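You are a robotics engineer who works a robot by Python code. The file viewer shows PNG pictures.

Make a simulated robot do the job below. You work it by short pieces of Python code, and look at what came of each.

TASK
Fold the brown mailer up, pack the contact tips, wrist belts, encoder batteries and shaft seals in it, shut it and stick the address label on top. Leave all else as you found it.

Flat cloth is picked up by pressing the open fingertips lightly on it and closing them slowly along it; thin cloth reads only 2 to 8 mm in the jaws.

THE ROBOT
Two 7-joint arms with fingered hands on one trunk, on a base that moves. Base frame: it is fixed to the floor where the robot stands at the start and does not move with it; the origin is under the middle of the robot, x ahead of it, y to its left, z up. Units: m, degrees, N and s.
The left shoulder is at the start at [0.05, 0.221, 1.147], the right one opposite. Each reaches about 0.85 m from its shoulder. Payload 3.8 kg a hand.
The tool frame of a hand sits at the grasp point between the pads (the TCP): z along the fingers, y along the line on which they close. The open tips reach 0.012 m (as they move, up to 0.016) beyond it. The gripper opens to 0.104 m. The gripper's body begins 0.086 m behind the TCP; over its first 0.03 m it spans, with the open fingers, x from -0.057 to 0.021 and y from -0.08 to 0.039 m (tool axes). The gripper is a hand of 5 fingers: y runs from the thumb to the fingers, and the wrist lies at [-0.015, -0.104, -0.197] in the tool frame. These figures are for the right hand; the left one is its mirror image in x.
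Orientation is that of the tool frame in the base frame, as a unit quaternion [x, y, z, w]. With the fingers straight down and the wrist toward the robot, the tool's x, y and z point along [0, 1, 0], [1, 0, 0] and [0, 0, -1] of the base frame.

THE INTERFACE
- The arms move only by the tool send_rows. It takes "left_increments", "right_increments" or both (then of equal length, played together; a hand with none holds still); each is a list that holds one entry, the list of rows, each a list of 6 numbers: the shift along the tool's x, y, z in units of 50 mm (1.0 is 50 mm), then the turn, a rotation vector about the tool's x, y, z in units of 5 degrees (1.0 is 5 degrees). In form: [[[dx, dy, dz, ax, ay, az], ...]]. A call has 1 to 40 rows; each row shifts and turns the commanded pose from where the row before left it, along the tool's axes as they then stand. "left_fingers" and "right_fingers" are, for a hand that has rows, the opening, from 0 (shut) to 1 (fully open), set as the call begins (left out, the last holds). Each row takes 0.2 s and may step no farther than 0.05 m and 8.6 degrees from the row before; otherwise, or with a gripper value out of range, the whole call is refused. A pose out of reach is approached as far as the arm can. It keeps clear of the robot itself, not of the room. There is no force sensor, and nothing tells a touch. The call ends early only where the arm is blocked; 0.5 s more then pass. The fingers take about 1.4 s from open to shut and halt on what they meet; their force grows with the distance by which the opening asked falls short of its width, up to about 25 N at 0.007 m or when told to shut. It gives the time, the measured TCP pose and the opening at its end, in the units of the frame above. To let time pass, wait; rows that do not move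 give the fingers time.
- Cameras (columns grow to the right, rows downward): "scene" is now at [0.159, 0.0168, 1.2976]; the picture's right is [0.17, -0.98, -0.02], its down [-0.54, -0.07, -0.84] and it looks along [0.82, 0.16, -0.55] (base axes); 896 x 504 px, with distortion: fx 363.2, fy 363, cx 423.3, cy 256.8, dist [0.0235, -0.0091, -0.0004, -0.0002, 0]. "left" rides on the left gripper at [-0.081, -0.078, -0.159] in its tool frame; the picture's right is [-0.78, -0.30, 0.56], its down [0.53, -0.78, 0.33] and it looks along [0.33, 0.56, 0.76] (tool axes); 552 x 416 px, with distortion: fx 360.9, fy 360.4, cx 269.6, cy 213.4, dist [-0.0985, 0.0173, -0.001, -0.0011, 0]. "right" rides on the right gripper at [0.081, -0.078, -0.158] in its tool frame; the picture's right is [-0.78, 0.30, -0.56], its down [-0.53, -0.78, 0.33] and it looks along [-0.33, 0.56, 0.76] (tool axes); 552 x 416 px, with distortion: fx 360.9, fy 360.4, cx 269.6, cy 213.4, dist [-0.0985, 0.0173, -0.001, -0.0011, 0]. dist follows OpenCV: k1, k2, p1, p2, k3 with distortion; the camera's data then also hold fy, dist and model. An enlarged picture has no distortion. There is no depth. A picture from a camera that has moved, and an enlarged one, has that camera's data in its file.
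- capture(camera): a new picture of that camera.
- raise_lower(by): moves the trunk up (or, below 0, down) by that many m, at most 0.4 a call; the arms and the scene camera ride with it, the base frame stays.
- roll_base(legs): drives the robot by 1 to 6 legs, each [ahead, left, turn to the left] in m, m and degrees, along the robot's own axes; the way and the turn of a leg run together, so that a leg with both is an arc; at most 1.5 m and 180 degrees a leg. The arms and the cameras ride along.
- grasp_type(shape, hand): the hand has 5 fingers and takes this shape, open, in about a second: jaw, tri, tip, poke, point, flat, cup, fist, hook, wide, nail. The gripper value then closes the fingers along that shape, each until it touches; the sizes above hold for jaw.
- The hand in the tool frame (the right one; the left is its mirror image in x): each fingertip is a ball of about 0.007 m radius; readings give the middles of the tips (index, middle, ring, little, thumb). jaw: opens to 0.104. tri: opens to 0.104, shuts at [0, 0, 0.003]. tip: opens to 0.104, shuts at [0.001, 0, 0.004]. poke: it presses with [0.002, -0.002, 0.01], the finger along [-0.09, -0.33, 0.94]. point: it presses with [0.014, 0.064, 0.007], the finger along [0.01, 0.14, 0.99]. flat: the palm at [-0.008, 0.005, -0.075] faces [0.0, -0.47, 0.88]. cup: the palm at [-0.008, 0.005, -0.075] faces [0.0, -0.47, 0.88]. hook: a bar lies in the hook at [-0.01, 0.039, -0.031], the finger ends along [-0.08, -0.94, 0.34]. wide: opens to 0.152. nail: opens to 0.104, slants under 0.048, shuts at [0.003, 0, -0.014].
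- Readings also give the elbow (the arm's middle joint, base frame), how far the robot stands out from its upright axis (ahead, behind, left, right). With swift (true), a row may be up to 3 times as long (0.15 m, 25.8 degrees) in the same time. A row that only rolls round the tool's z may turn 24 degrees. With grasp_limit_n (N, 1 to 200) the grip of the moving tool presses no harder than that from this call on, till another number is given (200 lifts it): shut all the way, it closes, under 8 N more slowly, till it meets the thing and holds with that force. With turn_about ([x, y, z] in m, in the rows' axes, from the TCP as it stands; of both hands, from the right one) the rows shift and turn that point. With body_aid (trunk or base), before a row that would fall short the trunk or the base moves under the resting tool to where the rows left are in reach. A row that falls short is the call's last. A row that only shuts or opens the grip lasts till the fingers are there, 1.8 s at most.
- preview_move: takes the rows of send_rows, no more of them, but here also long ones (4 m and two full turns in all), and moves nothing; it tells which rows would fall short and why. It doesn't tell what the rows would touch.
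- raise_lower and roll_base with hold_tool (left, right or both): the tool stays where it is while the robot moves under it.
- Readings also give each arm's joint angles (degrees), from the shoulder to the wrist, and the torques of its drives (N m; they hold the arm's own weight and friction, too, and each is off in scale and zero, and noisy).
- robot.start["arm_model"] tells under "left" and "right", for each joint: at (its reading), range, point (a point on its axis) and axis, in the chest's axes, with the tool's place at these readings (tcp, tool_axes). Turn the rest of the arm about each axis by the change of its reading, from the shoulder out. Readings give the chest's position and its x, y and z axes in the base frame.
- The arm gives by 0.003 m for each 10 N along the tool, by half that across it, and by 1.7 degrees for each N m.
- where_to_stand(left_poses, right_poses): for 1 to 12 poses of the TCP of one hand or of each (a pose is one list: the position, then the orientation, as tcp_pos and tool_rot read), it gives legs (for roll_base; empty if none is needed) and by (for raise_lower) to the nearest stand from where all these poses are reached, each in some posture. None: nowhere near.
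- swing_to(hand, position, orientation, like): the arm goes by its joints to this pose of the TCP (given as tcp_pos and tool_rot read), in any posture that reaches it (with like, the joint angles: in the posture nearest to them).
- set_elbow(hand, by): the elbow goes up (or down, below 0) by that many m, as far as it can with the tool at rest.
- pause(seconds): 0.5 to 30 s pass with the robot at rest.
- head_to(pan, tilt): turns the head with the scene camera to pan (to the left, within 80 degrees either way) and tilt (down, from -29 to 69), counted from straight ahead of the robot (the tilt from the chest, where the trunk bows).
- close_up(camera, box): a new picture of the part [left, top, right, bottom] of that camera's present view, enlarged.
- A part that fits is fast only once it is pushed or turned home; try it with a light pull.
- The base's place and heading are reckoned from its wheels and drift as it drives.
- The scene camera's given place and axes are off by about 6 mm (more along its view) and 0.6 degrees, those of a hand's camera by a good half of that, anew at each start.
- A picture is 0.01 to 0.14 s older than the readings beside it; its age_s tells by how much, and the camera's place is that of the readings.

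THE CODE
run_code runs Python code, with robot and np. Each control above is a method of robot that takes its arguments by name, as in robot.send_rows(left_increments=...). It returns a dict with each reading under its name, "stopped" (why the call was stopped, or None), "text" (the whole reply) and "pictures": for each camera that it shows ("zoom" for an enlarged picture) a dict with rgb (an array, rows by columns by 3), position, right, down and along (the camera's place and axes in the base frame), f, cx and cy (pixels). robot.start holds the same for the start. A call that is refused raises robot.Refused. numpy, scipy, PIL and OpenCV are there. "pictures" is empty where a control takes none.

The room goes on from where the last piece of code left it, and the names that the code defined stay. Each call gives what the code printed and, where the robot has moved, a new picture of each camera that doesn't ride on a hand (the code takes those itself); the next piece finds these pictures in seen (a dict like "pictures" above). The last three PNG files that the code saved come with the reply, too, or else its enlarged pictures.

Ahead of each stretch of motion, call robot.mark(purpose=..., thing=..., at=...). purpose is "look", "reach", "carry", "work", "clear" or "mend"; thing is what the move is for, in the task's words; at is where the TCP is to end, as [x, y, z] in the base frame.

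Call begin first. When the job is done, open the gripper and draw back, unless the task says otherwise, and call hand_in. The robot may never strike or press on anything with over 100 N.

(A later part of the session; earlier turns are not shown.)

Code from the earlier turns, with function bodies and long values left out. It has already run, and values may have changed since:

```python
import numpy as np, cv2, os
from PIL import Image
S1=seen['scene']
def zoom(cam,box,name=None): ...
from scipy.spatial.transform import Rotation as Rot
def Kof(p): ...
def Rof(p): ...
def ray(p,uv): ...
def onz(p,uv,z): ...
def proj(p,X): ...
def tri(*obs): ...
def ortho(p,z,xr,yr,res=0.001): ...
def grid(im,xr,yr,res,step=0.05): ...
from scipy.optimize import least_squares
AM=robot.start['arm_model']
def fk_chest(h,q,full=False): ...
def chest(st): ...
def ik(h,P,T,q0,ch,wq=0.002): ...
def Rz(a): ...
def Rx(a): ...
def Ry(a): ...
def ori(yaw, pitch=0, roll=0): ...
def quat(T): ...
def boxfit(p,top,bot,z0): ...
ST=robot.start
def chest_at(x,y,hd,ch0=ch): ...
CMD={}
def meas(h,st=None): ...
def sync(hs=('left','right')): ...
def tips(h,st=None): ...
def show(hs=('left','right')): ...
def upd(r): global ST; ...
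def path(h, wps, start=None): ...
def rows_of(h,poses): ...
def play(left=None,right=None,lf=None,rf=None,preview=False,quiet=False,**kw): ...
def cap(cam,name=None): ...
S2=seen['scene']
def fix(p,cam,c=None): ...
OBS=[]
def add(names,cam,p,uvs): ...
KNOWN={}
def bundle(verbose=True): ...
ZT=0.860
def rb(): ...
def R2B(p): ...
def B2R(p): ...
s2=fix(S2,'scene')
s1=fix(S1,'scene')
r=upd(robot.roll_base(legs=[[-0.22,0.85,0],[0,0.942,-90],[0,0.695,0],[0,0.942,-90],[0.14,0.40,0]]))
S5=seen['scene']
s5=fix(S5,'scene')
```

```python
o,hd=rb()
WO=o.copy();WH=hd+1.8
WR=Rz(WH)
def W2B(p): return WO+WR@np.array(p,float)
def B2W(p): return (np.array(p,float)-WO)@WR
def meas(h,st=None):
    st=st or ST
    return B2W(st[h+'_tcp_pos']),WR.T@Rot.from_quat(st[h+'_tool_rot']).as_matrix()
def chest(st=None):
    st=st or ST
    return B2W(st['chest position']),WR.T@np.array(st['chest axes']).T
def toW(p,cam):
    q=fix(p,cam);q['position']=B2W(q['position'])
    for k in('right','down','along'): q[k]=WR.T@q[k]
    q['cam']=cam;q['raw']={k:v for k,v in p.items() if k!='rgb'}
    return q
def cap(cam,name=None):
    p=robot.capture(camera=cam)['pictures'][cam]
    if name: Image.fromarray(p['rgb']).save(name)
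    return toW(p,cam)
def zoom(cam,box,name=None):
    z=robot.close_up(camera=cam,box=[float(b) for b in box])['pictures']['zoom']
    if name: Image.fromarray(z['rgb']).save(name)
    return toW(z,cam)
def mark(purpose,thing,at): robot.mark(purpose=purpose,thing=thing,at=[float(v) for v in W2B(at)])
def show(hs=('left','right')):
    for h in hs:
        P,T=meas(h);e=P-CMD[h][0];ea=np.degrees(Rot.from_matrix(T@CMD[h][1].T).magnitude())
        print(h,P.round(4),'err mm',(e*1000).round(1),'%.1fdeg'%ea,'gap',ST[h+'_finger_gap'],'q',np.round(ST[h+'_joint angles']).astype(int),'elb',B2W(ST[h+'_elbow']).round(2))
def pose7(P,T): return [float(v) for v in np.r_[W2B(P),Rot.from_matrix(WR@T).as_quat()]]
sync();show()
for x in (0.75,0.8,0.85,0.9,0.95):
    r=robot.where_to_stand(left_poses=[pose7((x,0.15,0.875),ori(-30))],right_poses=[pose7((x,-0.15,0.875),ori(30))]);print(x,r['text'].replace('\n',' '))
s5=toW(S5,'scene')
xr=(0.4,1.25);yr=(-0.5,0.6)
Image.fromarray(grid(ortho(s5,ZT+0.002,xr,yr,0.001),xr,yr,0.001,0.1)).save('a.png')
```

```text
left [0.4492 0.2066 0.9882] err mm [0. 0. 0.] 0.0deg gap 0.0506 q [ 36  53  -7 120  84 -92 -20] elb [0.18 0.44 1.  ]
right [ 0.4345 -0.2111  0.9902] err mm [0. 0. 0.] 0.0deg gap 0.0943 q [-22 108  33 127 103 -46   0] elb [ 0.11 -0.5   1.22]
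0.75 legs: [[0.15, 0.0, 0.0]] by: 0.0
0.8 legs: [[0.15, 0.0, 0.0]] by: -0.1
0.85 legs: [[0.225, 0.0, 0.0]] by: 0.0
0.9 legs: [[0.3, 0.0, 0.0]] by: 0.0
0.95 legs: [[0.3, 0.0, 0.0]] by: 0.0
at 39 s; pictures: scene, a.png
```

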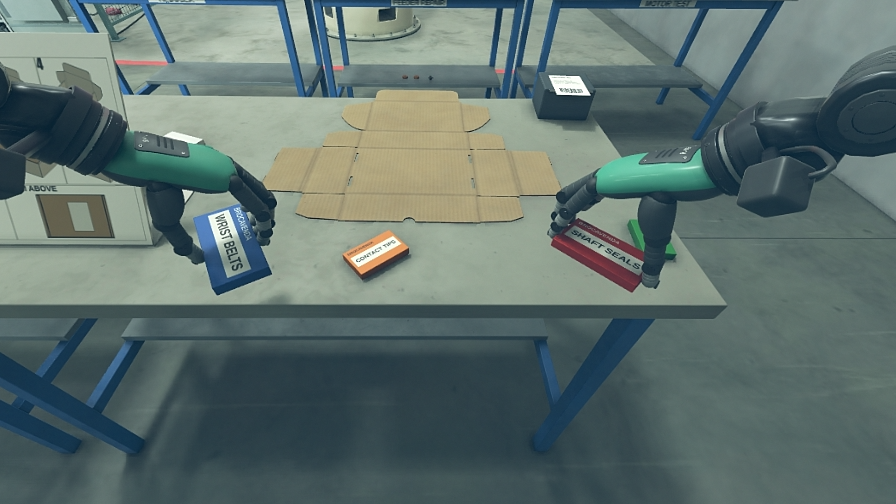

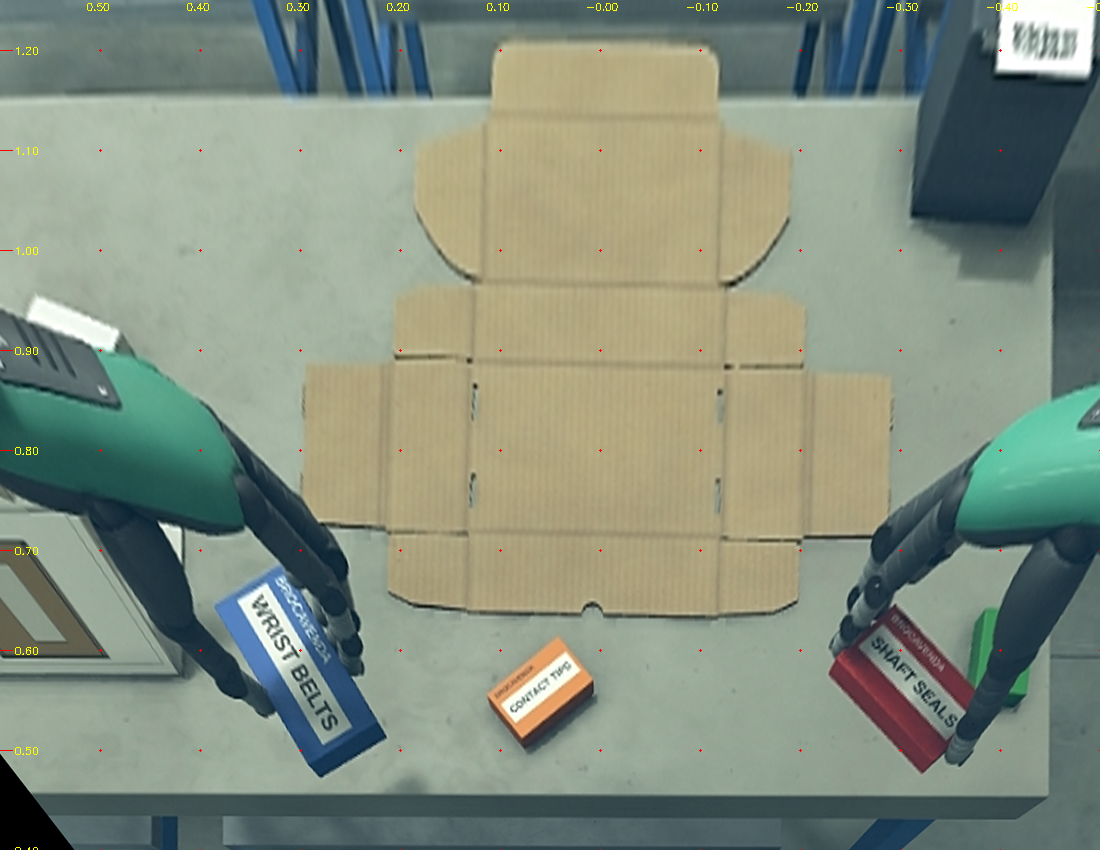

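```python
print('leg feet',onz(s5,(540,450),0).round(3),onz(s5,(135,452),0).round(3))
for z in (0.15,0.2,0.25): print(z,onz(s5,(547,337),z).round(3),onz(s5,(123,337),z).round(3))
a=cap('left','l.png');b=cap('right','r.png')
for x in (1.0,1.05,1.1):
    r=robot.where_to_stand(left_poses=[pose7((x,0.15,0.875),ori(-30))],right_poses=[pose7((x,-0.15,0.875),ori(30))]);print(x,r['text'].replace('\n',' '))
```

```text
leg feet [ 0.51  -0.403  0.   ] [0.516 0.889 0.   ]
0.15 [ 0.836 -0.468  0.15 ] [0.843 1.022 0.15 ]
0.2 [ 0.805 -0.448  0.2  ] [0.812 0.976 0.2  ]
0.25 [ 0.775 -0.428  0.25 ] [0.781 0.931 0.25 ]
1.0 legs: [[0.3, 0.0, 0.0]] by: 0.0
1.05 legs: None by: None
1.1 legs: None by: None
at 39 s; pictures: scene, l.png, r.png
```

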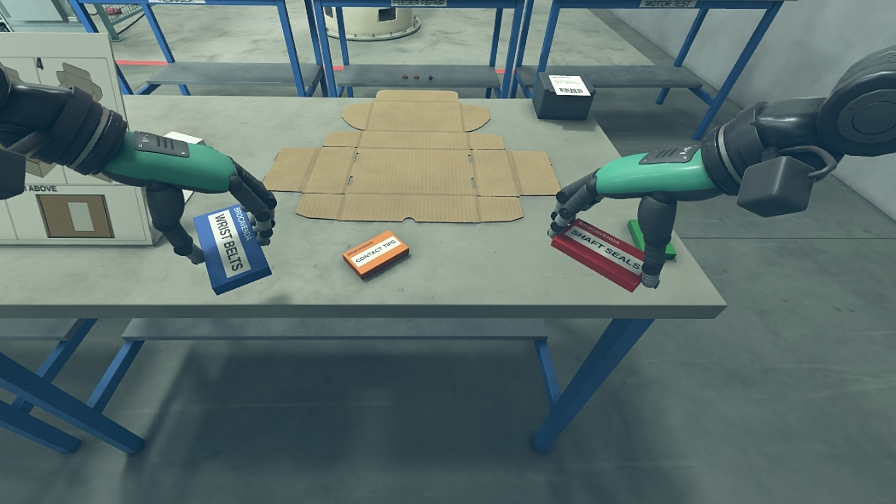

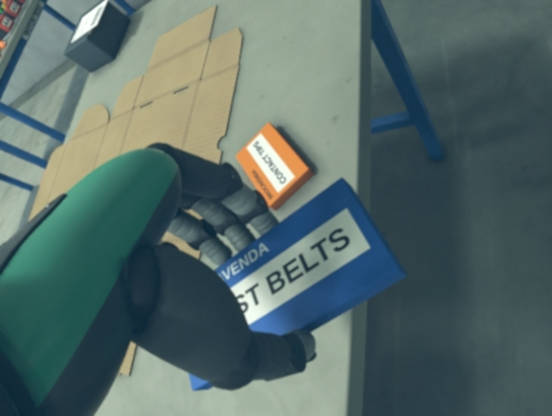

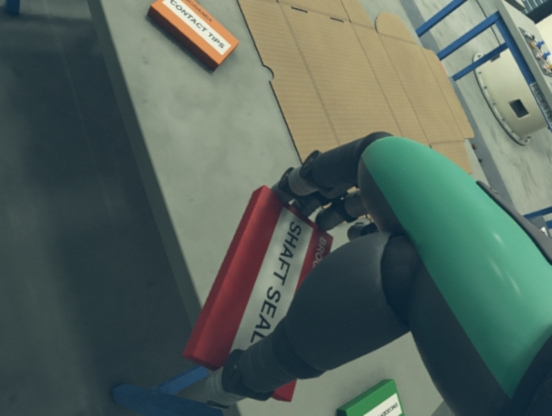

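```python
for y in (-0.05,-0.1,-0.15,-0.2,-0.3):
    r=robot.where_to_stand(left_poses=[pose7((0.98,y+0.15,0.875),ori(-30))],right_poses=[pose7((0.98,y-0.15,0.875),ori(30))]);print(y,r['text'].replace('\n',' '))
def chest_shift(dx,dy,dz=0):
    c,C=chest();return c+[dx,dy,dz],C
def qik(h,P,T,ch=None,q0=None):
    q,e,ea,pts=ik(h,P,T,ST[h+'_joint angles'] if q0 is None else q0,ch or chest())
    print(h,np.round(P,3),q.round(0),'err %.3f %.1f'%(e,ea),'elbow',pts[3].round(2),'wrist',pts[5].round(2));return q
qik('left',(0.545,0.25,0.872),ori(-55));qik('right',(0.53,-0.17,0.872),ori(-20));qik('right',(0.53,-0.17,0.872),ori(0))
c=chest_shift(0.27,-0.08)
qik('left',(0.545,0.25,0.872),ori(-55),c);qik('left',(0.56,0.06,0.872),ori(-40),c);qik('right',(0.53,-0.17,0.872),ori(70),c);qik('right',(0.58,-0.39,0.872),ori(90),c);
```

```text
-0.05 legs: [[0.3, 0.0, 0.0]] by: 0.0
-0.1 legs: [[0.3, 0.0, 0.0]] by: 0.0
-0.15 legs: [[0.225, -0.075, 0.0]] by: -0.2
-0.2 legs: [[0.225, -0.075, 0.0]] by: -0.2
-0.3 legs: [[0.675, -0.75, 0.0], [0.0, 0.0, 15.0]] by: -0.1
left [0.545 0.25  0.872] [ 36.  46. -16.  96.  73. -79. -35.] err 0.000 0.0 elbow [0.19 0.42 0.98] wrist [0.5  0.34 1.07]
right [ 0.53  -0.17   0.872] [-57. 143.  48. 113.  57. -62. 105.] err 0.000 0.0 elbow [ 0.27 -0.39  1.24] wrist [ 0.43 -0.15  1.07]
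right [ 0.53  -0.17   0.872] [-58. 134.  49. 114.  54. -50.  84.] err 0.000 0.0 elbow [ 0.25 -0.42  1.22] wrist [ 0.43 -0.19  1.07]
left [0.545 0.25  0.872] [ -20.   19.   49.  139.   77. -106.  -52.] err 0.000 0.0 elbow [0.23 0.26 0.9 ] wrist [0.5  0.34 1.07]
left [0.56  0.06  0.872] [ -2.  37.  -2. 144.  53. -91.  -2.] err 0.038 11.2 elbow [0.32 0.31 0.91] wrist [0.57 0.15 1.06]
right [ 0.53  -0.17   0.872] [-56. 117.  43. 144.  82. -31.   3.] err 0.020 6.1 elbow [ 0.45 -0.56  1.2 ] wrist [ 0.55 -0.27  1.06]
right [ 0.58  -0.39   0.872] [-35.  73.  35. 124. 110. -77. -73.] err 0.000 0.0 elbow [ 0.28 -0.58  1.08] wrist [ 0.6  -0.49  1.07]
at 39 s; pictures: scene
```

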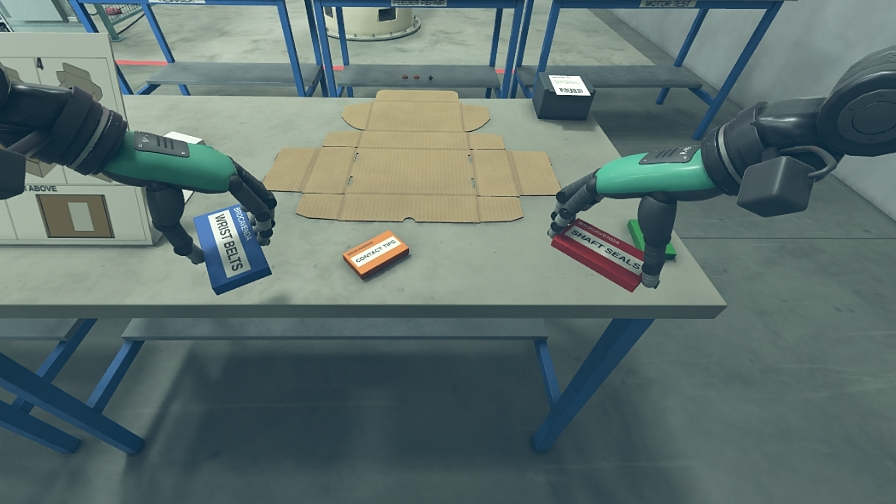

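```python
Pl=np.array([0.535,0.25,0.8725]);Pr=np.array([0.522,-0.225,0.8735])
mark('carry','wrist belts and shaft seals',Pl)
pl=path('left',[(Pl+[0,0,0.025],ori(-55),0.03),(Pl,None,0.008)]);pr=path('right',[(Pr+[0,0,0.025],ori(45),0.03),(Pr,None,0.008)])
play(pl,pr)
zoom('scene',[130,200,330,330],'a.png');zoom('scene',[500,200,700,330],'b.png');
```

```text
left [0.5338 0.2473 0.8741] err mm [-1.2 -2.7  1.6] 0.5deg gap 0.0506 q [ 34  47 -15  99  73 -79 -34] elb [0.18 0.42 0.98]
right [ 0.5211 -0.2296  0.8741] err mm [-0.9 -4.6  0.6] 0.4deg gap 0.0976 q [-51 123  39 104 114 -26 -18] elb [ 0.2  -0.46  1.22]
at 41 s; pictures: scene, a.png, b.png
```

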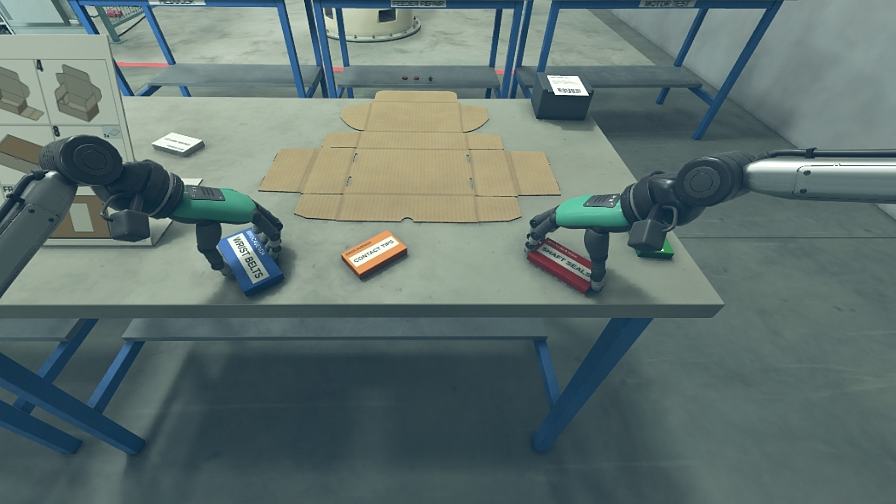

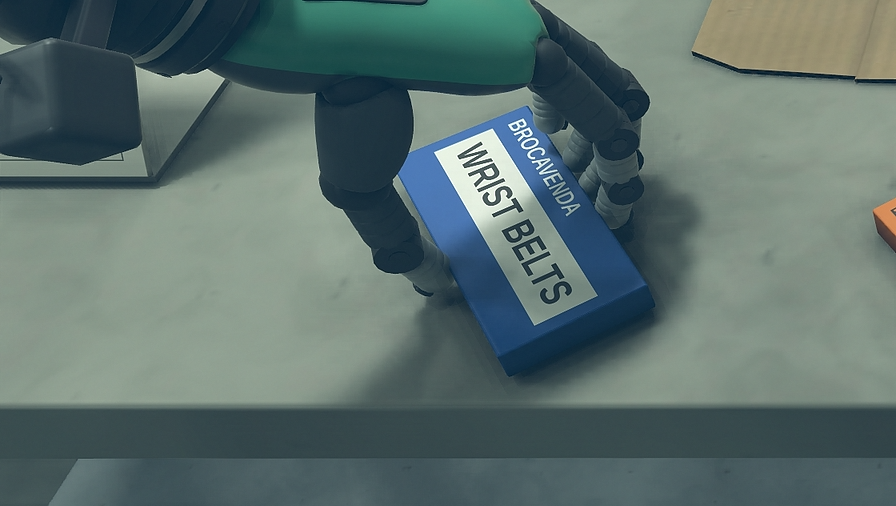

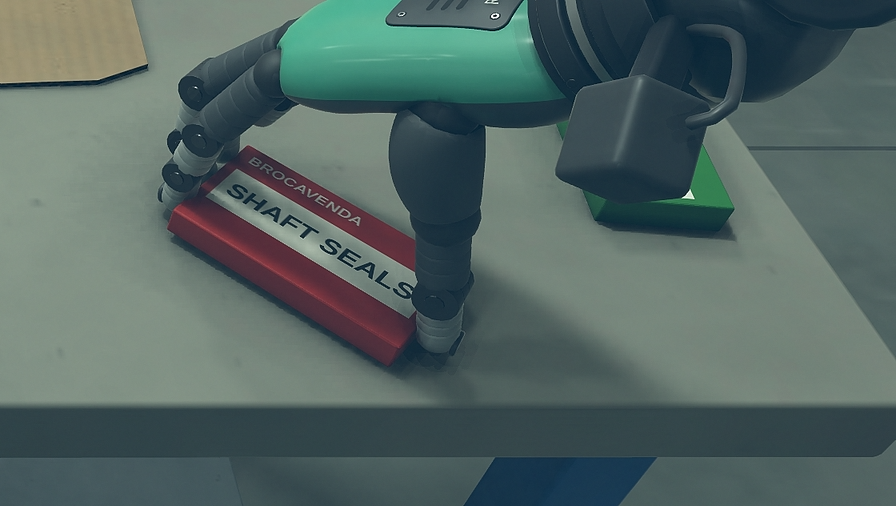

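```python
mark('clear','wrist belts and shaft seals',(0.56,0.1,0.95))
play([CMD['left']]*2,[CMD['right']]*2,lf=0.72,rf=0.78,quiet=True)
pl=path('left',[(Pl+[0,0,0.04],None,0.025),((0.53,0.10,0.93),ori(-45),0.04)]);pr=path('right',[(Pr+[0,0,0.04],None,0.025),((0.53,-0.16,0.96),ori(40),0.03)])
play(pl,pr)
mark('look','folding card',CMD['left'][0])
upd(robot.head_to(pan=42,tilt=22))
Zc=zoom('scene',[300,130,650,400],'a.png')
```

```text
left [0.5291 0.0968 0.9325] err mm [-0.9 -3.2  2.5] 0.3deg gap 0.0755 q [ 47  34 -29 109  55 -85  -1] elb [0.24 0.36 0.97]
right [ 0.5291 -0.1639  0.9604] err mm [-0.9 -3.9  0.4] 0.3deg gap 0.1185 q [-39 133  39 108 111 -30   4] elb [ 0.21 -0.43  1.28]
at 47 s; pictures: scene, a.png
```

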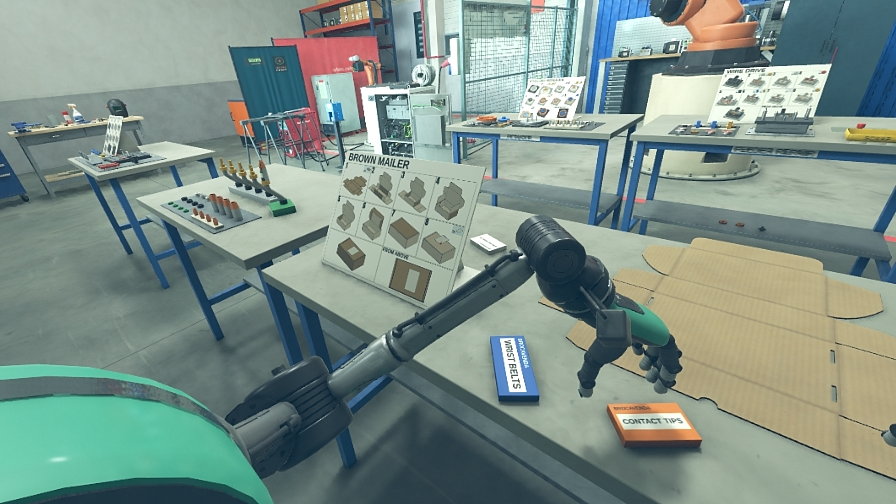

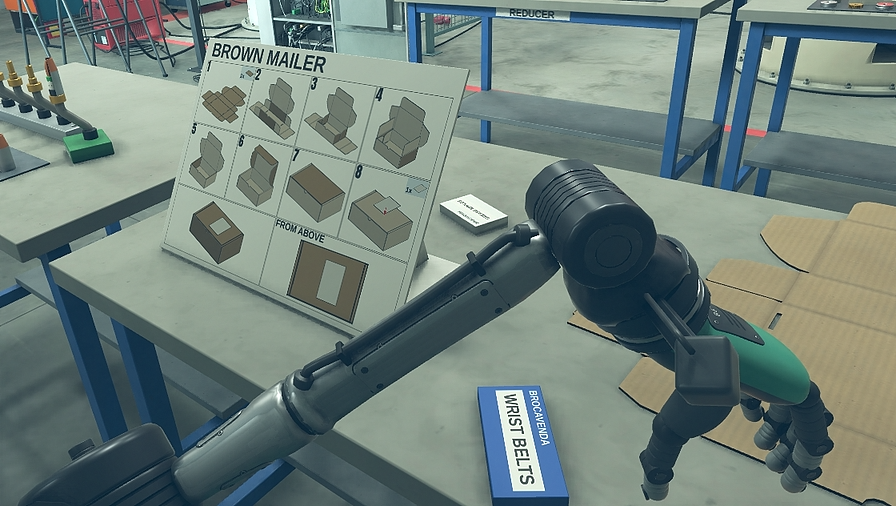

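```python
def zcrop(box,name,scale=2):
    z=zoom('scene',box);im=z['rgb'];w=box[2]-box[0];h=box[3]-box[1]
    W=int(im.shape[0]*w/h);x0=max(0,(im.shape[1]-W)//2-20)
    Image.fromarray(im[:,x0:im.shape[1]-x0]).resize(((im.shape[1]-2*x0)*scale,im.shape[0]*scale),Image.LANCZOS).save(name);return z
zcrop([328,155,412,240],'a.png');zcrop([385,165,480,265],'b.png');zcrop([325,225,455,310],'c.png',1);
```

```text
at 47 s; pictures: a.png, b.png, c.png
```

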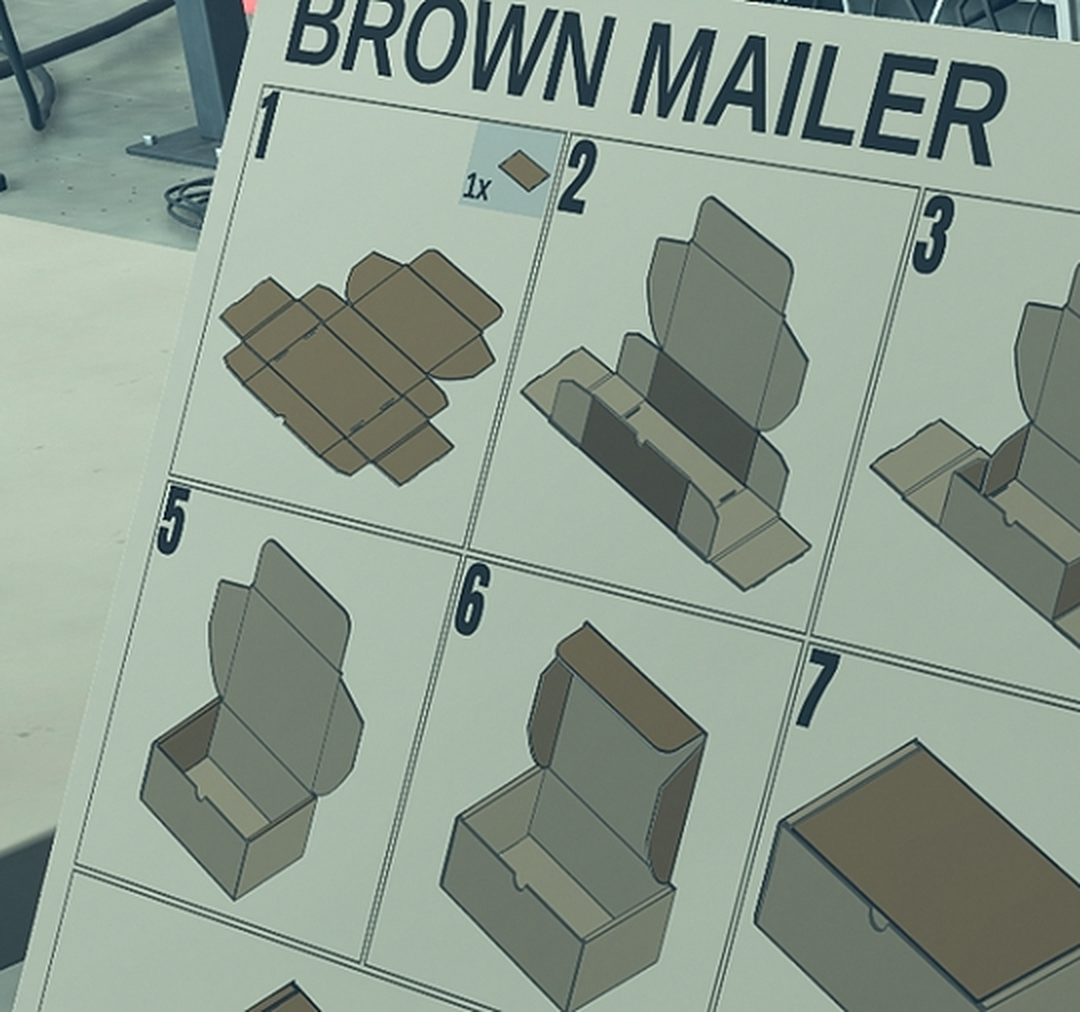

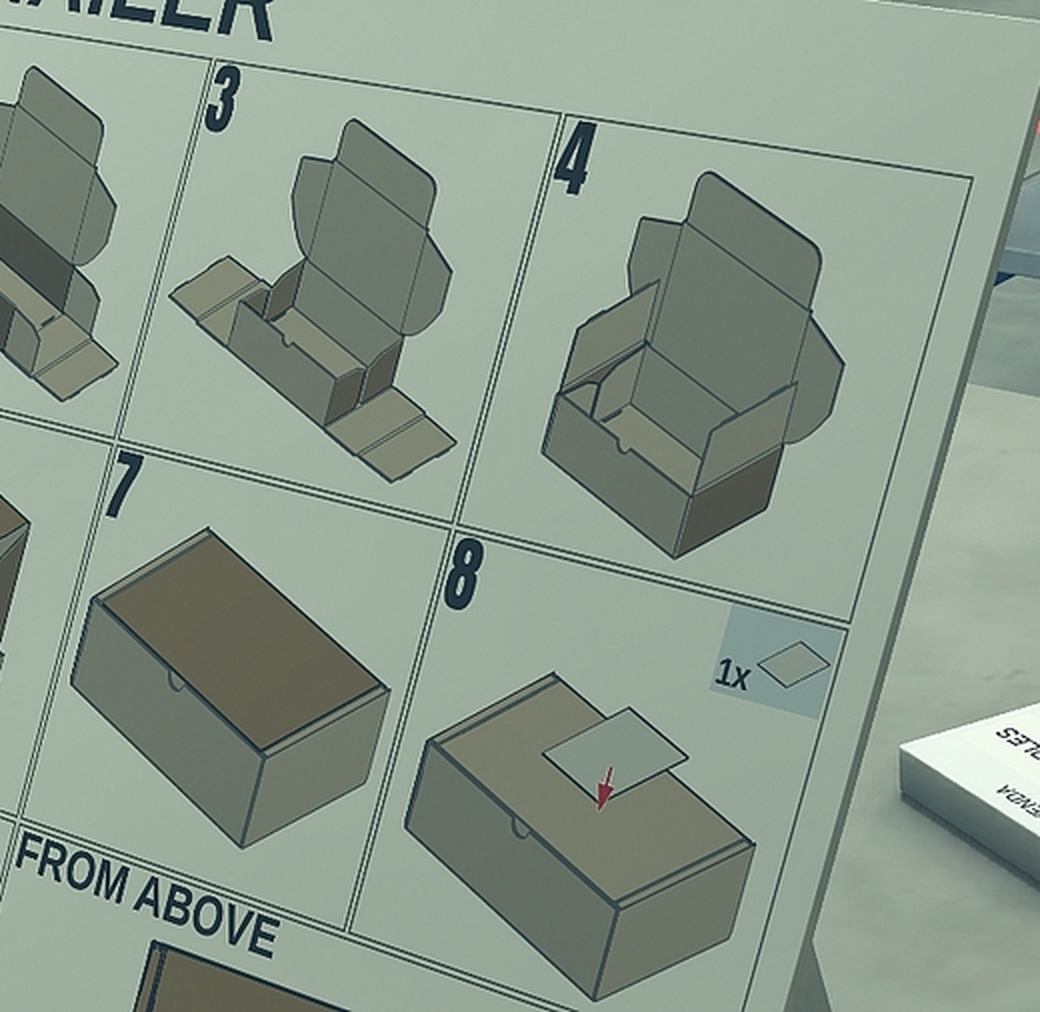

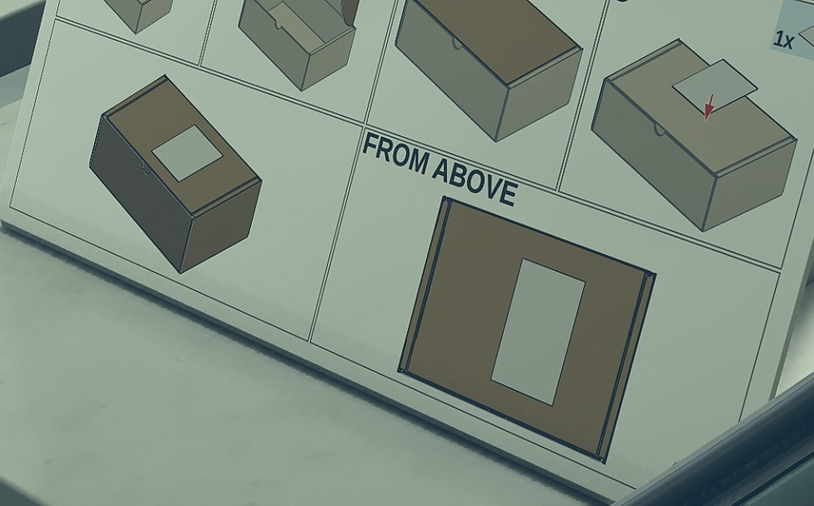

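```python
mark('reach','brown mailer',(0.75,0.05,0.93))
upd(robot.head_to(pan=0,tilt=45))
upd(robot.roll_base(legs=[[0.22,-0.055,1.8]]))
upd(robot.grasp_type(shape='nail',hand='right'))
sync();show();o,hd=rb();print(B2W(o),hd-WH,ST['right_fingertips'])
```

```text
left [0.7427 0.0556 0.9325] err mm [0. 0. 0.] 0.0deg gap 0.0755 q [ 47  34 -29 109  55 -85  -1] elb [0.45 0.31 0.97]
right [ 0.7496 -0.208   0.9614] err mm [0. 0. 0.] 0.0deg gap 0.0986 q [-39 133  39 108 111 -30   4] elb [ 0.44 -0.48  1.28]
[ 0.21982308 -0.06121783  0.        ] -0.30000000000001137 [[-0.0004, 0.0592, 0.0015], [-0.009, -0.0031, -0.0421], [-0.025, -0.0067, -0.0525], [-0.0364, -0.0092, -0.0576], [-0.0001, -0.0589, 0.002]]
at 52 s; pictures: scene
```

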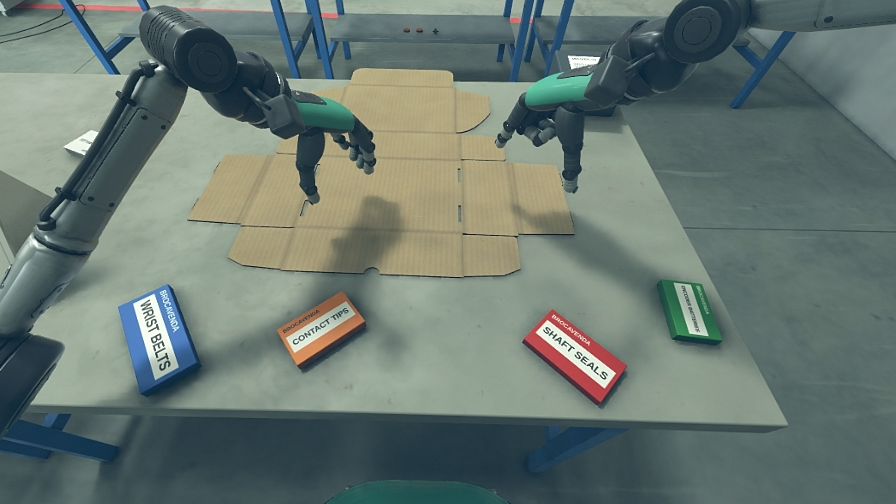

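```python
Z6a=zoom('scene',[170,55,600,297],'a.png')
L6=cap('left');R6=cap('right','r.png')
xr=(0.6,1.22);yr=(-0.33,0.33)
Image.fromarray(grid(ortho(Z6a,ZT+0.003,xr,yr,0.0006),xr,yr,0.0006)).save('b.png')
```

```text
at 52 s; pictures: a.png, r.png, b.png
```

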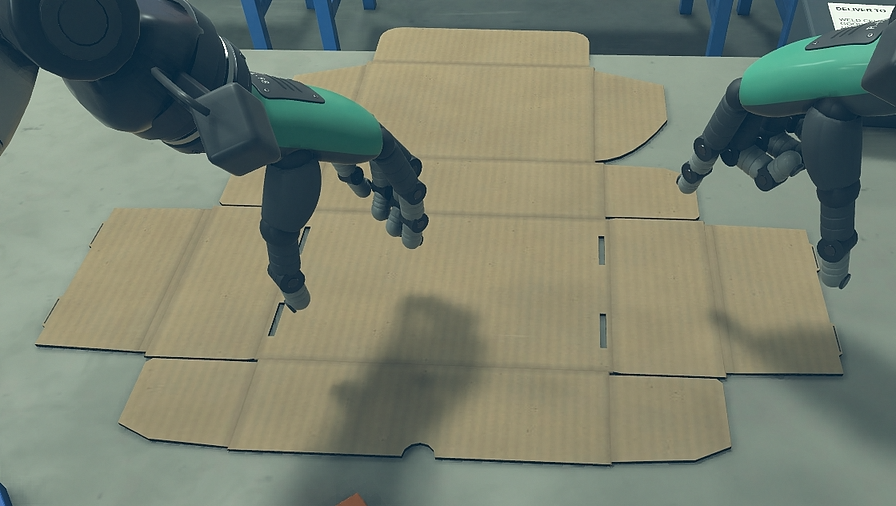

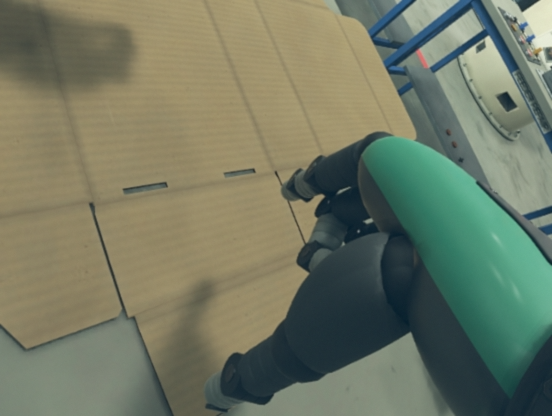

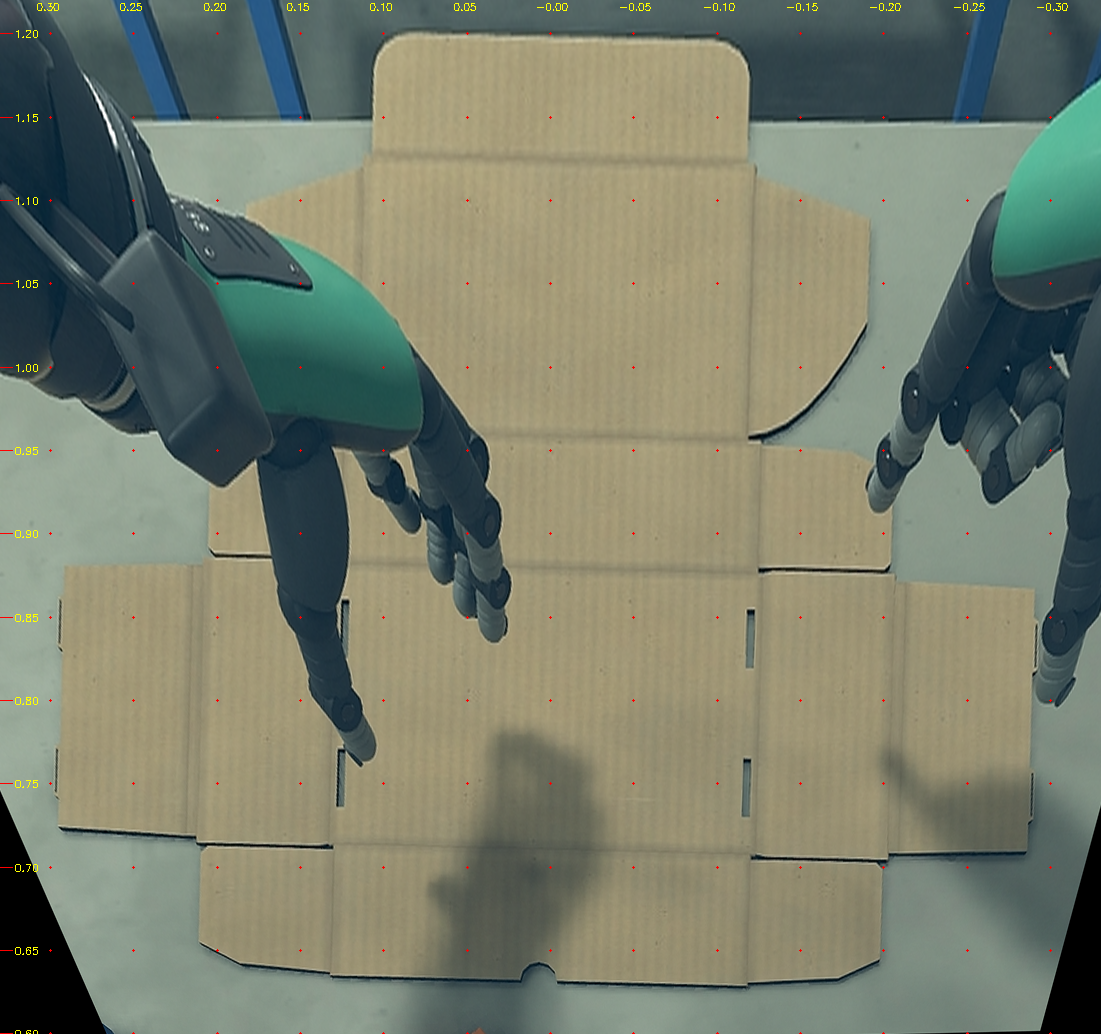

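```python
Z6b=zoom('scene',[440,195,590,280],'a.png');Z6c=zoom('scene',[180,150,390,275],'b.png');L6=cap('left','l.png')
```

```text
at 52 s; pictures: a.png, b.png, l.png
```

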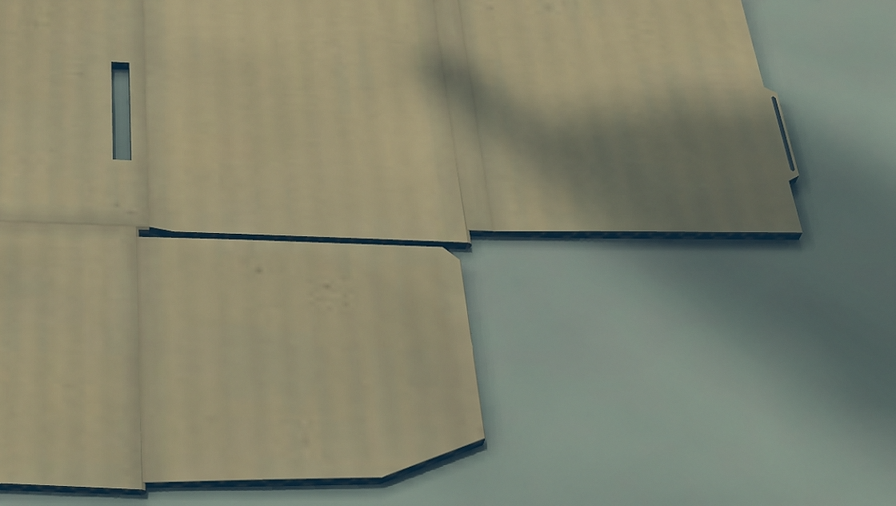

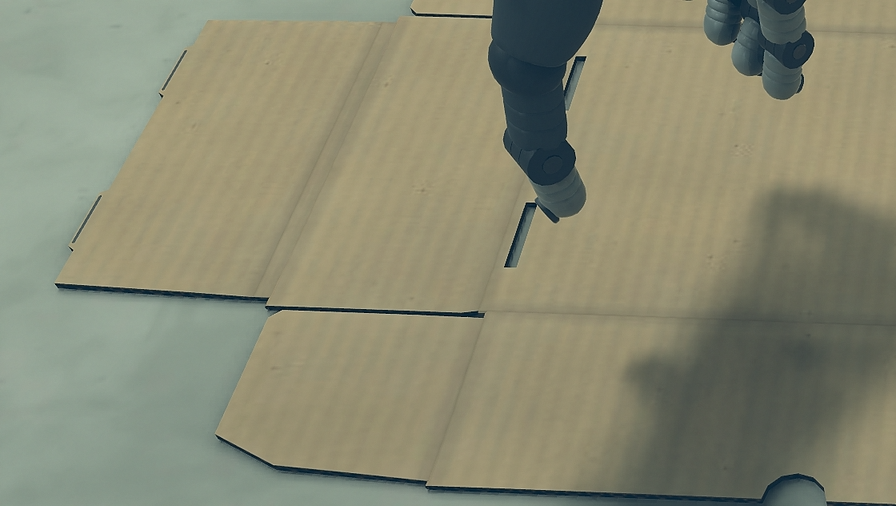

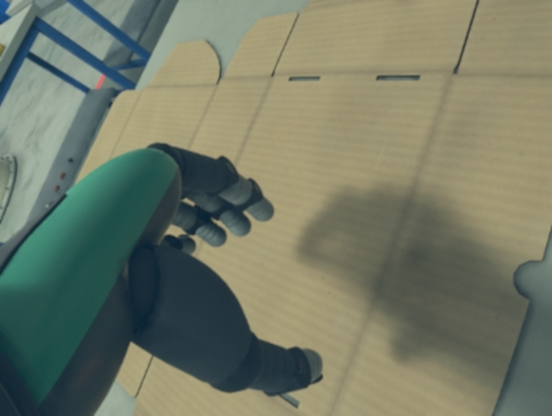

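```python
L6z=zoom('left',[265,10,485,140],'l.png');R6z=zoom('right',[75,130,305,260],'r.png');Z6d=zoom('scene',[420,95,600,200],'a.png')
```

```text
at 52 s; pictures: l.png, r.png, a.png
```

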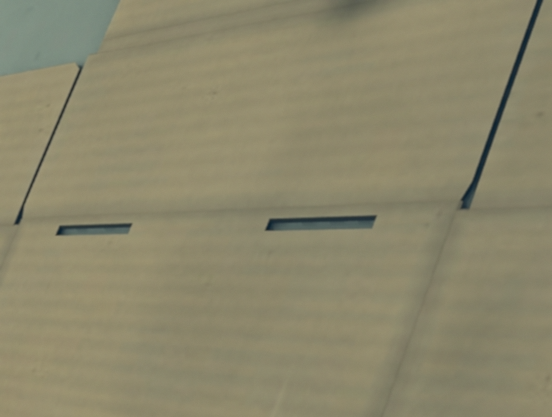

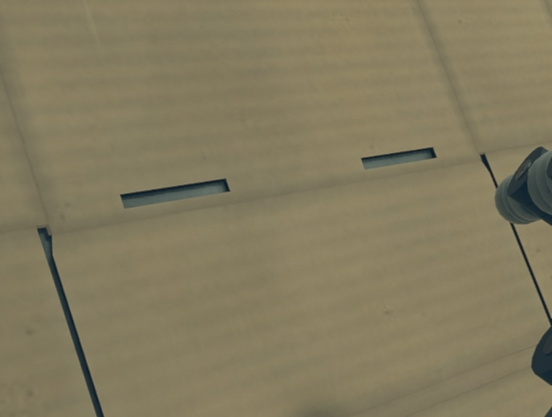

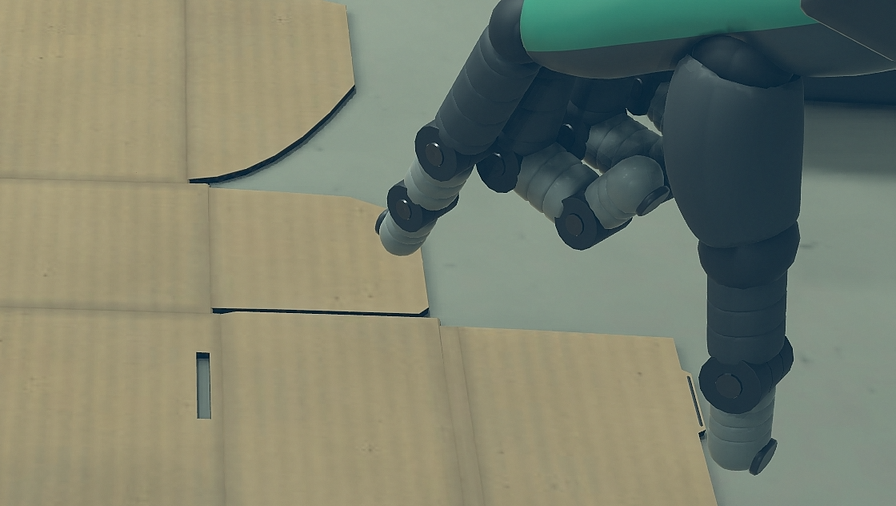

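```python
def addw(names,p,uvs): add(names,p['cam'],p['raw'],uvs)
# slot corners: n=near slot,f=far slot; 0 near-inner,1 near-outer,2 far-outer,3 far-inner
nn=['n0','n1','n2','n3'];ff=['q0','q1','q2','q3']
addw(nn,Z6b,[(113,159),(131,160),(129.5,62.5),(111,62)]);addw(ff,Z6d,[(197,418),(211,418.5),(209.5,352),(196,351.5)])
addw(nn,L6z,[(372,228),(377,215),(269,219),(264.5,231)]);addw(ff,L6z,[(129,233),(132.5,223),(59.5,226),(56,235.5)])
addw(nn,R6z,[(120.5,194.5),(124,208),(230.5,191),(226,178.5)]);addw(ff,R6z,[(360.5,158.5),(364,169),(437,157),(433,147.5)])
addw(['m0'],Z6c,[(516,267)]);addw(['m0'],L6,[(296,408)])
addw(['e0'],Z6b,[(385,477)]);addw(['e0'],R6,[(26,347.5)])
tl=tips('left');tr=tips('right')
KNOWN.update({'li2':W2B(tl[0]),'lt2':W2B(tl[4]),'ri2':W2B(tr[0]),'rt2':W2B(tr[4])})
addw(['li2','lt2'],Z6c,[(782,80),(566,198)]);addw(['ri2','rt2'],Z6d,[(401,234),(738,443)])
X=bundle(False)
for n in nn+ff+['m0','e0']: print(n,B2W(X[n]).round(4))
for n in ('b0','b2','s0','k0','k1'): print(n,X[n].round(4))
def refix(p):
    q=toW({**p['raw'],'rgb':p['rgb']},p['cam']);return q
for z,t in ((Z6c,tl),(Z6d,tr)): print(proj(refix(z),t[[0,4]]).round(0))
```

```text
scene [  7.1   1.8 -10.3] [-0.25 -0.67 -1.19]
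left [0.6 1.3 3. ] [ 0.14 -0.15 -0.09]
right [-1.5  3.9  5.4] [-0.31  0.39 -0.12]
rms 1.81 max 21.2 ('e0', 'right')
n0 [ 0.73   -0.1147  0.8637]
n1 [ 0.7297 -0.1192  0.8638]
n2 [ 0.765  -0.1203  0.8633]
n3 [ 0.7651 -0.1156  0.8633]
q0 [ 0.8192 -0.1173  0.8633]
q1 [ 0.8192 -0.1217  0.8632]
q2 [ 0.8548 -0.1227  0.8628]
q3 [ 0.8548 -0.1182  0.8628]
m0 [0.7388 0.1267 0.8608]
e0 [ 0.6491 -0.1808  0.8403]
b0 [ 0.6724 -0.5298  0.8743]
b2 [ 0.5603 -0.5725  0.8749]
s0 [ 0.7999 -0.8893  0.8743]
k0 [ 0.6323 -0.4642  0.8629]
k1 [ 0.7239 -0.4738  0.8623]
[[775.  79.]
 [556. 191.]]
[[403. 228.]
 [738. 442.]]
at 52 s; pictures: none, as the robot has not moved
```

```python
OBS[:]=[o for o in OBS if o[0]!='e0']
addw(['e0'],Z6b,[(484,439)]);addw(['e0'],R6,[(26,347.5)])
X=bundle(False)
a,b,c,d=[refix(z) for z in (Z6a,Z6b,Z6c,Z6d)]
ZB_=0.863
pts={'slotRn':(b,(121,111)),'slotRf':(d,(203.5,385)),'slotLn':(c,(521,235)),'slotLf_far':(c,(581,57)),'slotRf_far':(d,(203,352)),
'frontR':(b,(145,489)),'frontL':(c,(426,486)),'baseFR':(b,(139,226)),'baseFL':(c,(484,312)),'baseBR':(d,(212,308)),
'sideR_hinge':(b,(149,227)),'outerR_top':(b,(470,243)),'innerR_start':(b,(494,231)),'innerR_end_f':(b,(801,233)),'innerR_end_b':(d,(673,338)),'outerR_top_b':(d,(439,318)),
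'innerL_end_f':(c,(55,284)),'innerL_end_b':(c,(208,20)),'outerL_top':(c,(265,306)),'earR_end_bot':(b,(460,260)),'earR_end_top':(b,(484,439)),'earR_ch':(b,(385,477)),'earR_root_top':(b,(145,483)),'earR_root_bot':(b,(140,236)),
'tabR':(b,(798,176)),'backTopR':(d,(209,184)),'lidHingeR':(d,(189,180)),'dustR1':(d,(355,85)),'dustR2':(a,(665,85)),'dustRroot':(a,(594,68)),'tuckRootR':(a,(590,66)),'tuckRootL':(a,(374,61)),'tuckEnd':(a,(480,30))}
Wp={k:onz(p,uv,ZB_) for k,(p,uv) in pts.items()}
dv=Wp['frontL']-Wp['frontR'];yaw0=np.degrees(np.arctan2(-dv[0],dv[1]))
C0=(Wp['slotRn']+Wp['slotLn'])/2+Rz(yaw0)@[0.0447,0,0]
print('yaw',yaw0,'centre',C0)
for k,v in Wp.items(): print(k,v[:2].round(4),((v-C0)@Rz(yaw0))[:2].round(4))
```

```text
scene [  6.1   2.1 -10.2] [-0.23 -0.58 -1.18]
left [0.6 1.4 2.8] [ 0.15 -0.16 -0.06]
right [-1.6  4.   4.3] [-0.31  0.44 -0.21]
rms 0.91 max 5.1 ('m0', 'left')
yaw -1.366296333996662 centre [0.79545274 0.00308796 0.863     ]
slotRn [ 0.7478 -0.1176] [-0.0448 -0.1218]
slotRf [ 0.8371 -0.1201] [ 0.0446 -0.1221]
slotLn [0.7537 0.1259] [-0.0446  0.1218]
slotLf_far [0.86  0.123] [0.0617 0.1214]
slotRf_far [ 0.8548 -0.1206] [ 0.0623 -0.1222]
frontR [ 0.6295 -0.1183] [-0.163  -0.1254]
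frontL [0.6355 0.1326] [-0.163   0.1257]
baseFR [ 0.7084 -0.1205] [-0.084  -0.1257]
baseFL [0.714  0.1311] [-0.0845  0.126 ]
baseBR [ 0.8795 -0.1248] [ 0.087  -0.1259]
sideR_hinge [ 0.7082 -0.123 ] [-0.0843 -0.1282]
outerR_top [ 0.7048 -0.2028] [-0.0857 -0.208 ]
innerR_start [ 0.7089 -0.2093] [-0.0815 -0.2144]
innerR_end_f [ 0.71   -0.2862] [-0.0785 -0.2912]
innerR_end_b [ 0.8668 -0.2906] [ 0.0783 -0.2919]
outerR_top_b [ 0.8759 -0.2074] [ 0.0854 -0.2085]
innerL_end_f [0.7241 0.2953] [-0.0783  0.2905]
innerL_end_b [0.8809 0.2916] [0.0785 0.2904]
outerL_top [0.715 0.213] [-0.0854  0.208 ]
earR_end_bot [ 0.6992 -0.1995] [-0.0913 -0.2049]
earR_end_top [ 0.6452 -0.1979] [-0.1454 -0.2045]
earR_ch [ 0.634  -0.1736] [-0.1571 -0.1805]
earR_root_top [ 0.6311 -0.1184] [-0.1614 -0.1254]
earR_root_bot [ 0.7052 -0.1206] [-0.0873 -0.1258]
tabR [ 0.7292 -0.2897] [-0.0593 -0.2943]
backTopR [ 0.9554 -0.1268] [ 0.163  -0.1261]
lidHingeR [ 0.9578 -0.1191] [ 0.1652 -0.1182]
dustR1 [ 1.0258 -0.1903] [ 0.2349 -0.1879]
dustR2 [ 1.0877 -0.1935] [ 0.2968 -0.1895]
dustRroot [ 1.1183 -0.1231] [ 0.3258 -0.1185]
tuckRootR [ 1.1221 -0.1191] [ 0.3295 -0.1144]
tuckRootL [1.1258 0.105 ] [0.3278 0.1098]
tuckEnd [ 1.194  -0.0013] [0.3985 0.0051]
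at 52 s; pictures: none, as the robot has not moved
```

```python
BL={'c':np.array([0.7955,0.0031,ZT]),'yaw':-1.37}
def B(a,b,z=0): return BL['c']+Rz(BL['yaw'])@np.array([a,b,z],float)
def at_tool(pt,target,T): return np.array(target,float)-T@np.array(pt,float)
qik('left',B(0.015,0.05,0.012),ori(-45));qik('left',B(0.015,0.05-0.075,0.012),ori(-45))
for yaw,pit in ((20,25),(35,25),(45,30)):
    T=ori(yaw,pit)
    q=qik('right',at_tool((0,-0.018,-0.006),B(-0.17,-0.06-0.075,0.008),T),T)
    qik('right',at_tool((0,-0.018,-0.006),B(-0.07,-0.06-0.075,0.07),T),T,q0=q)
```

```text
left [0.812 0.053 0.872] [ 51.  27. -33.  89.  53. -76. -13.] err 0.000 0.0 elbow [0.47 0.28 0.97] wrist [0.75 0.14 1.07]
left [ 0.81  -0.022  0.872] [ 54.  19. -39.  87.  47. -75.  -7.] err 0.000 0.0 elbow [0.49 0.24 0.97] wrist [0.75 0.06 1.07]
right [ 0.64  -0.121  0.87 ] [-66. 135.  36. 141. 164.  66. -59.] err 0.008 5.4 elbow [ 0.49 -0.48  1.18] wrist [ 0.47 -0.22  0.98]
right [ 0.74  -0.124  0.932] [-41. 147.  24. 127. 164.  42. -34.] err 0.013 9.4 elbow [ 0.48 -0.43  1.29] wrist [ 0.58 -0.24  1.04]
right [ 0.638 -0.117  0.87 ] [-48. 147.  23. 139. 161.  50. -45.] err 0.000 0.0 elbow [ 0.49 -0.43  1.27] wrist [ 0.5  -0.23  1.  ]
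right [ 0.738 -0.119  0.932] [-39. 147.  26. 124. 164.  29. -40.] err 0.001 0.9 elbow [ 0.47 -0.43  1.3 ] wrist [ 0.6  -0.24  1.06]
right [ 0.635 -0.115  0.872] [-50. 139.  20. 136. 140.  43. -41.] err 0.000 0.0 elbow [ 0.48 -0.47  1.24] wrist [ 0.51 -0.26  0.99]
right [ 0.735 -0.117  0.934] [-44. 139.  29. 122. 141.  23. -32.] err 0.000 0.0 elbow [ 0.47 -0.46  1.27] wrist [ 0.61 -0.26  1.05]
at 52 s; pictures: none, as the robot has not moved
```

```python
def ik_elb(h,P,T,ez,q0,ch=None):
    c,C=ch or chest();Pc=C.T@(np.array(P)-c);Tc=C.T@T
    rg=np.array(AM[h]['range']);q0=np.clip(q0,rg[:,0]+.1,rg[:,1]-.1)
    def f(q):
        p,t,pts=fk_chest(h,q,True)
        return np.r_[(p-Pc)*100,Rot.from_matrix(t@Tc.T).as_rotvec()*20,((C@pts[3]+c)[2]-ez)*3]
    s=least_squares(f,q0,bounds=(rg[:,0],rg[:,1]),xtol=1e-5)
    p,t,pts=fk_chest(h,s.x,True)
    return s.x,np.linalg.norm(p-Pc),np.degrees(Rot.from_matrix(t@Tc.T).magnitude()),pts@C.T+c
def scan(h,P,T,ch=None,zs=(0.95,1.0,1.05,1.1,1.2)):
    q=np.array([45,35,-25,105,55,-80,0.])
    for ez in zs:
        q,e,ea,pts=ik_elb(h,P,T,ez,q,ch);print('  ',ez,q.round(0),'err %.3f %.1f'%(e,ea),'elbow',pts[3].round(2))
print('now');scan('right',*CMD['right'])
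for yaw,pit in ((20,25),(45,25)):
    T=ori(yaw,pit);print(yaw,pit)
    scan('right',at_tool((0,-0.018,-0.006),B(-0.17,-0.06-0.075,0.008),T),T)
```

```text
now
   0.95 [ 45.  26. -16. 108.  50. -96.  -8.] err 0.000 0.0 elbow [ 0.45 -0.4   0.95]
   1.0 [ 53.  41. -31. 108.  62. -84.   0.] err 0.000 0.0 elbow [ 0.45 -0.46  1.  ]
   1.05 [ 64.  51. -46. 108.  71. -74.   5.] err 0.000 0.0 elbow [ 0.45 -0.49  1.05]
   1.1 [ 79.  57. -66. 108.  79. -64.   7.] err 0.000 0.0 elbow [ 0.45 -0.51  1.1 ]
   1.2 [ 119.   57. -112.  108.   94.  -45.    9.] err 0.000 0.0 elbow [ 0.44 -0.51  1.2 ]
20 25
   0.95 [ 22.  49. -50. 141.  -5. -62.  55.] err 0.000 0.0 elbow [ 0.34 -0.49  0.95]
   1.0 [ 42.  57. -69. 141.  -5. -63.  69.] err 0.000 0.0 elbow [ 0.38 -0.51  1.  ]
   1.05 [ 65.  59. -91. 141.  -5. -64.  82.] err 0.000 0.0 elbow [ 0.42 -0.52  1.05]
   1.1 [  87.   56. -112.  141.   -5.  -65.   94.] err 0.000 0.0 elbow [ 0.45 -0.51  1.1 ]
   1.2 [ 117.   41. -141.  141.   -3.  -67.  118.] err 0.000 0.0 elbow [ 0.5  -0.46  1.2 ]
45 25
   0.95 [ 12.  50. -30. 136.  35. -42.  11.] err 0.000 0.0 elbow [ 0.31 -0.5   0.95]
   1.0 [ 26.  61. -46. 136.  29. -35.  28.] err 0.000 0.0 elbow [ 0.34 -0.53  1.  ]
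   1.05 [ 50.  67. -71. 136.  19. -31.  46.] err 0.000 0.0 elbow [ 0.37 -0.54  1.05]
   1.1 [  81.   68. -103.  136.    7.  -28.   67.] err 0.000 0.0 elbow [ 0.4  -0.54  1.1 ]
   1.2 [ 122.   53. -146.  136.  -20.  -31.  112.] err 0.000 0.0 elbow [ 0.45 -0.51  1.2 ]
at 52 s; pictures: none, as the robot has not moved
```

```python
Ts=ori(22,25)
Ph=at_tool((0,-0.018,-0.006),(0.612,-0.135,ZT+0.075),Ts)
q,e,ea,pts=ik_elb('right',Ph,Ts,1.0,np.array([35,55,-50,130,10,-55,50.]));print(q.round(0),e,pts[3].round(2))
mark('reach','front wall of the mailer',Ph)
p7=pose7(Ph,Ts)
r=upd(robot.swing_to(hand='right',position=p7[:3],orientation=p7[3:],like=[float(v) for v in q]))
print(r['stopped']);CMD['right']=(Ph,Ts);show()
```

```text
[ 44.  55. -56. 144.  14. -68.  57.] 0.020354798893877892 [ 0.39 -0.51  1.01]
Traceback (most recent call last):
  File "code41", line 7, in <module>
    r=upd(robot.swing_to(hand='right',position=p7[:3],orientation=p7[3:],like=[float(v) for v in q]))
          ~~~~~~~~~~~~~~^^^^^^^^^^^^^^^^^^^^^^^^^^^^^^^^^^^^^^^^^^^^^^^^^^^^^^^^^^^^^^^^^^^^^^^^^^^^
Refused: it found no way there; nothing moved
at 52 s; pictures: scene
```

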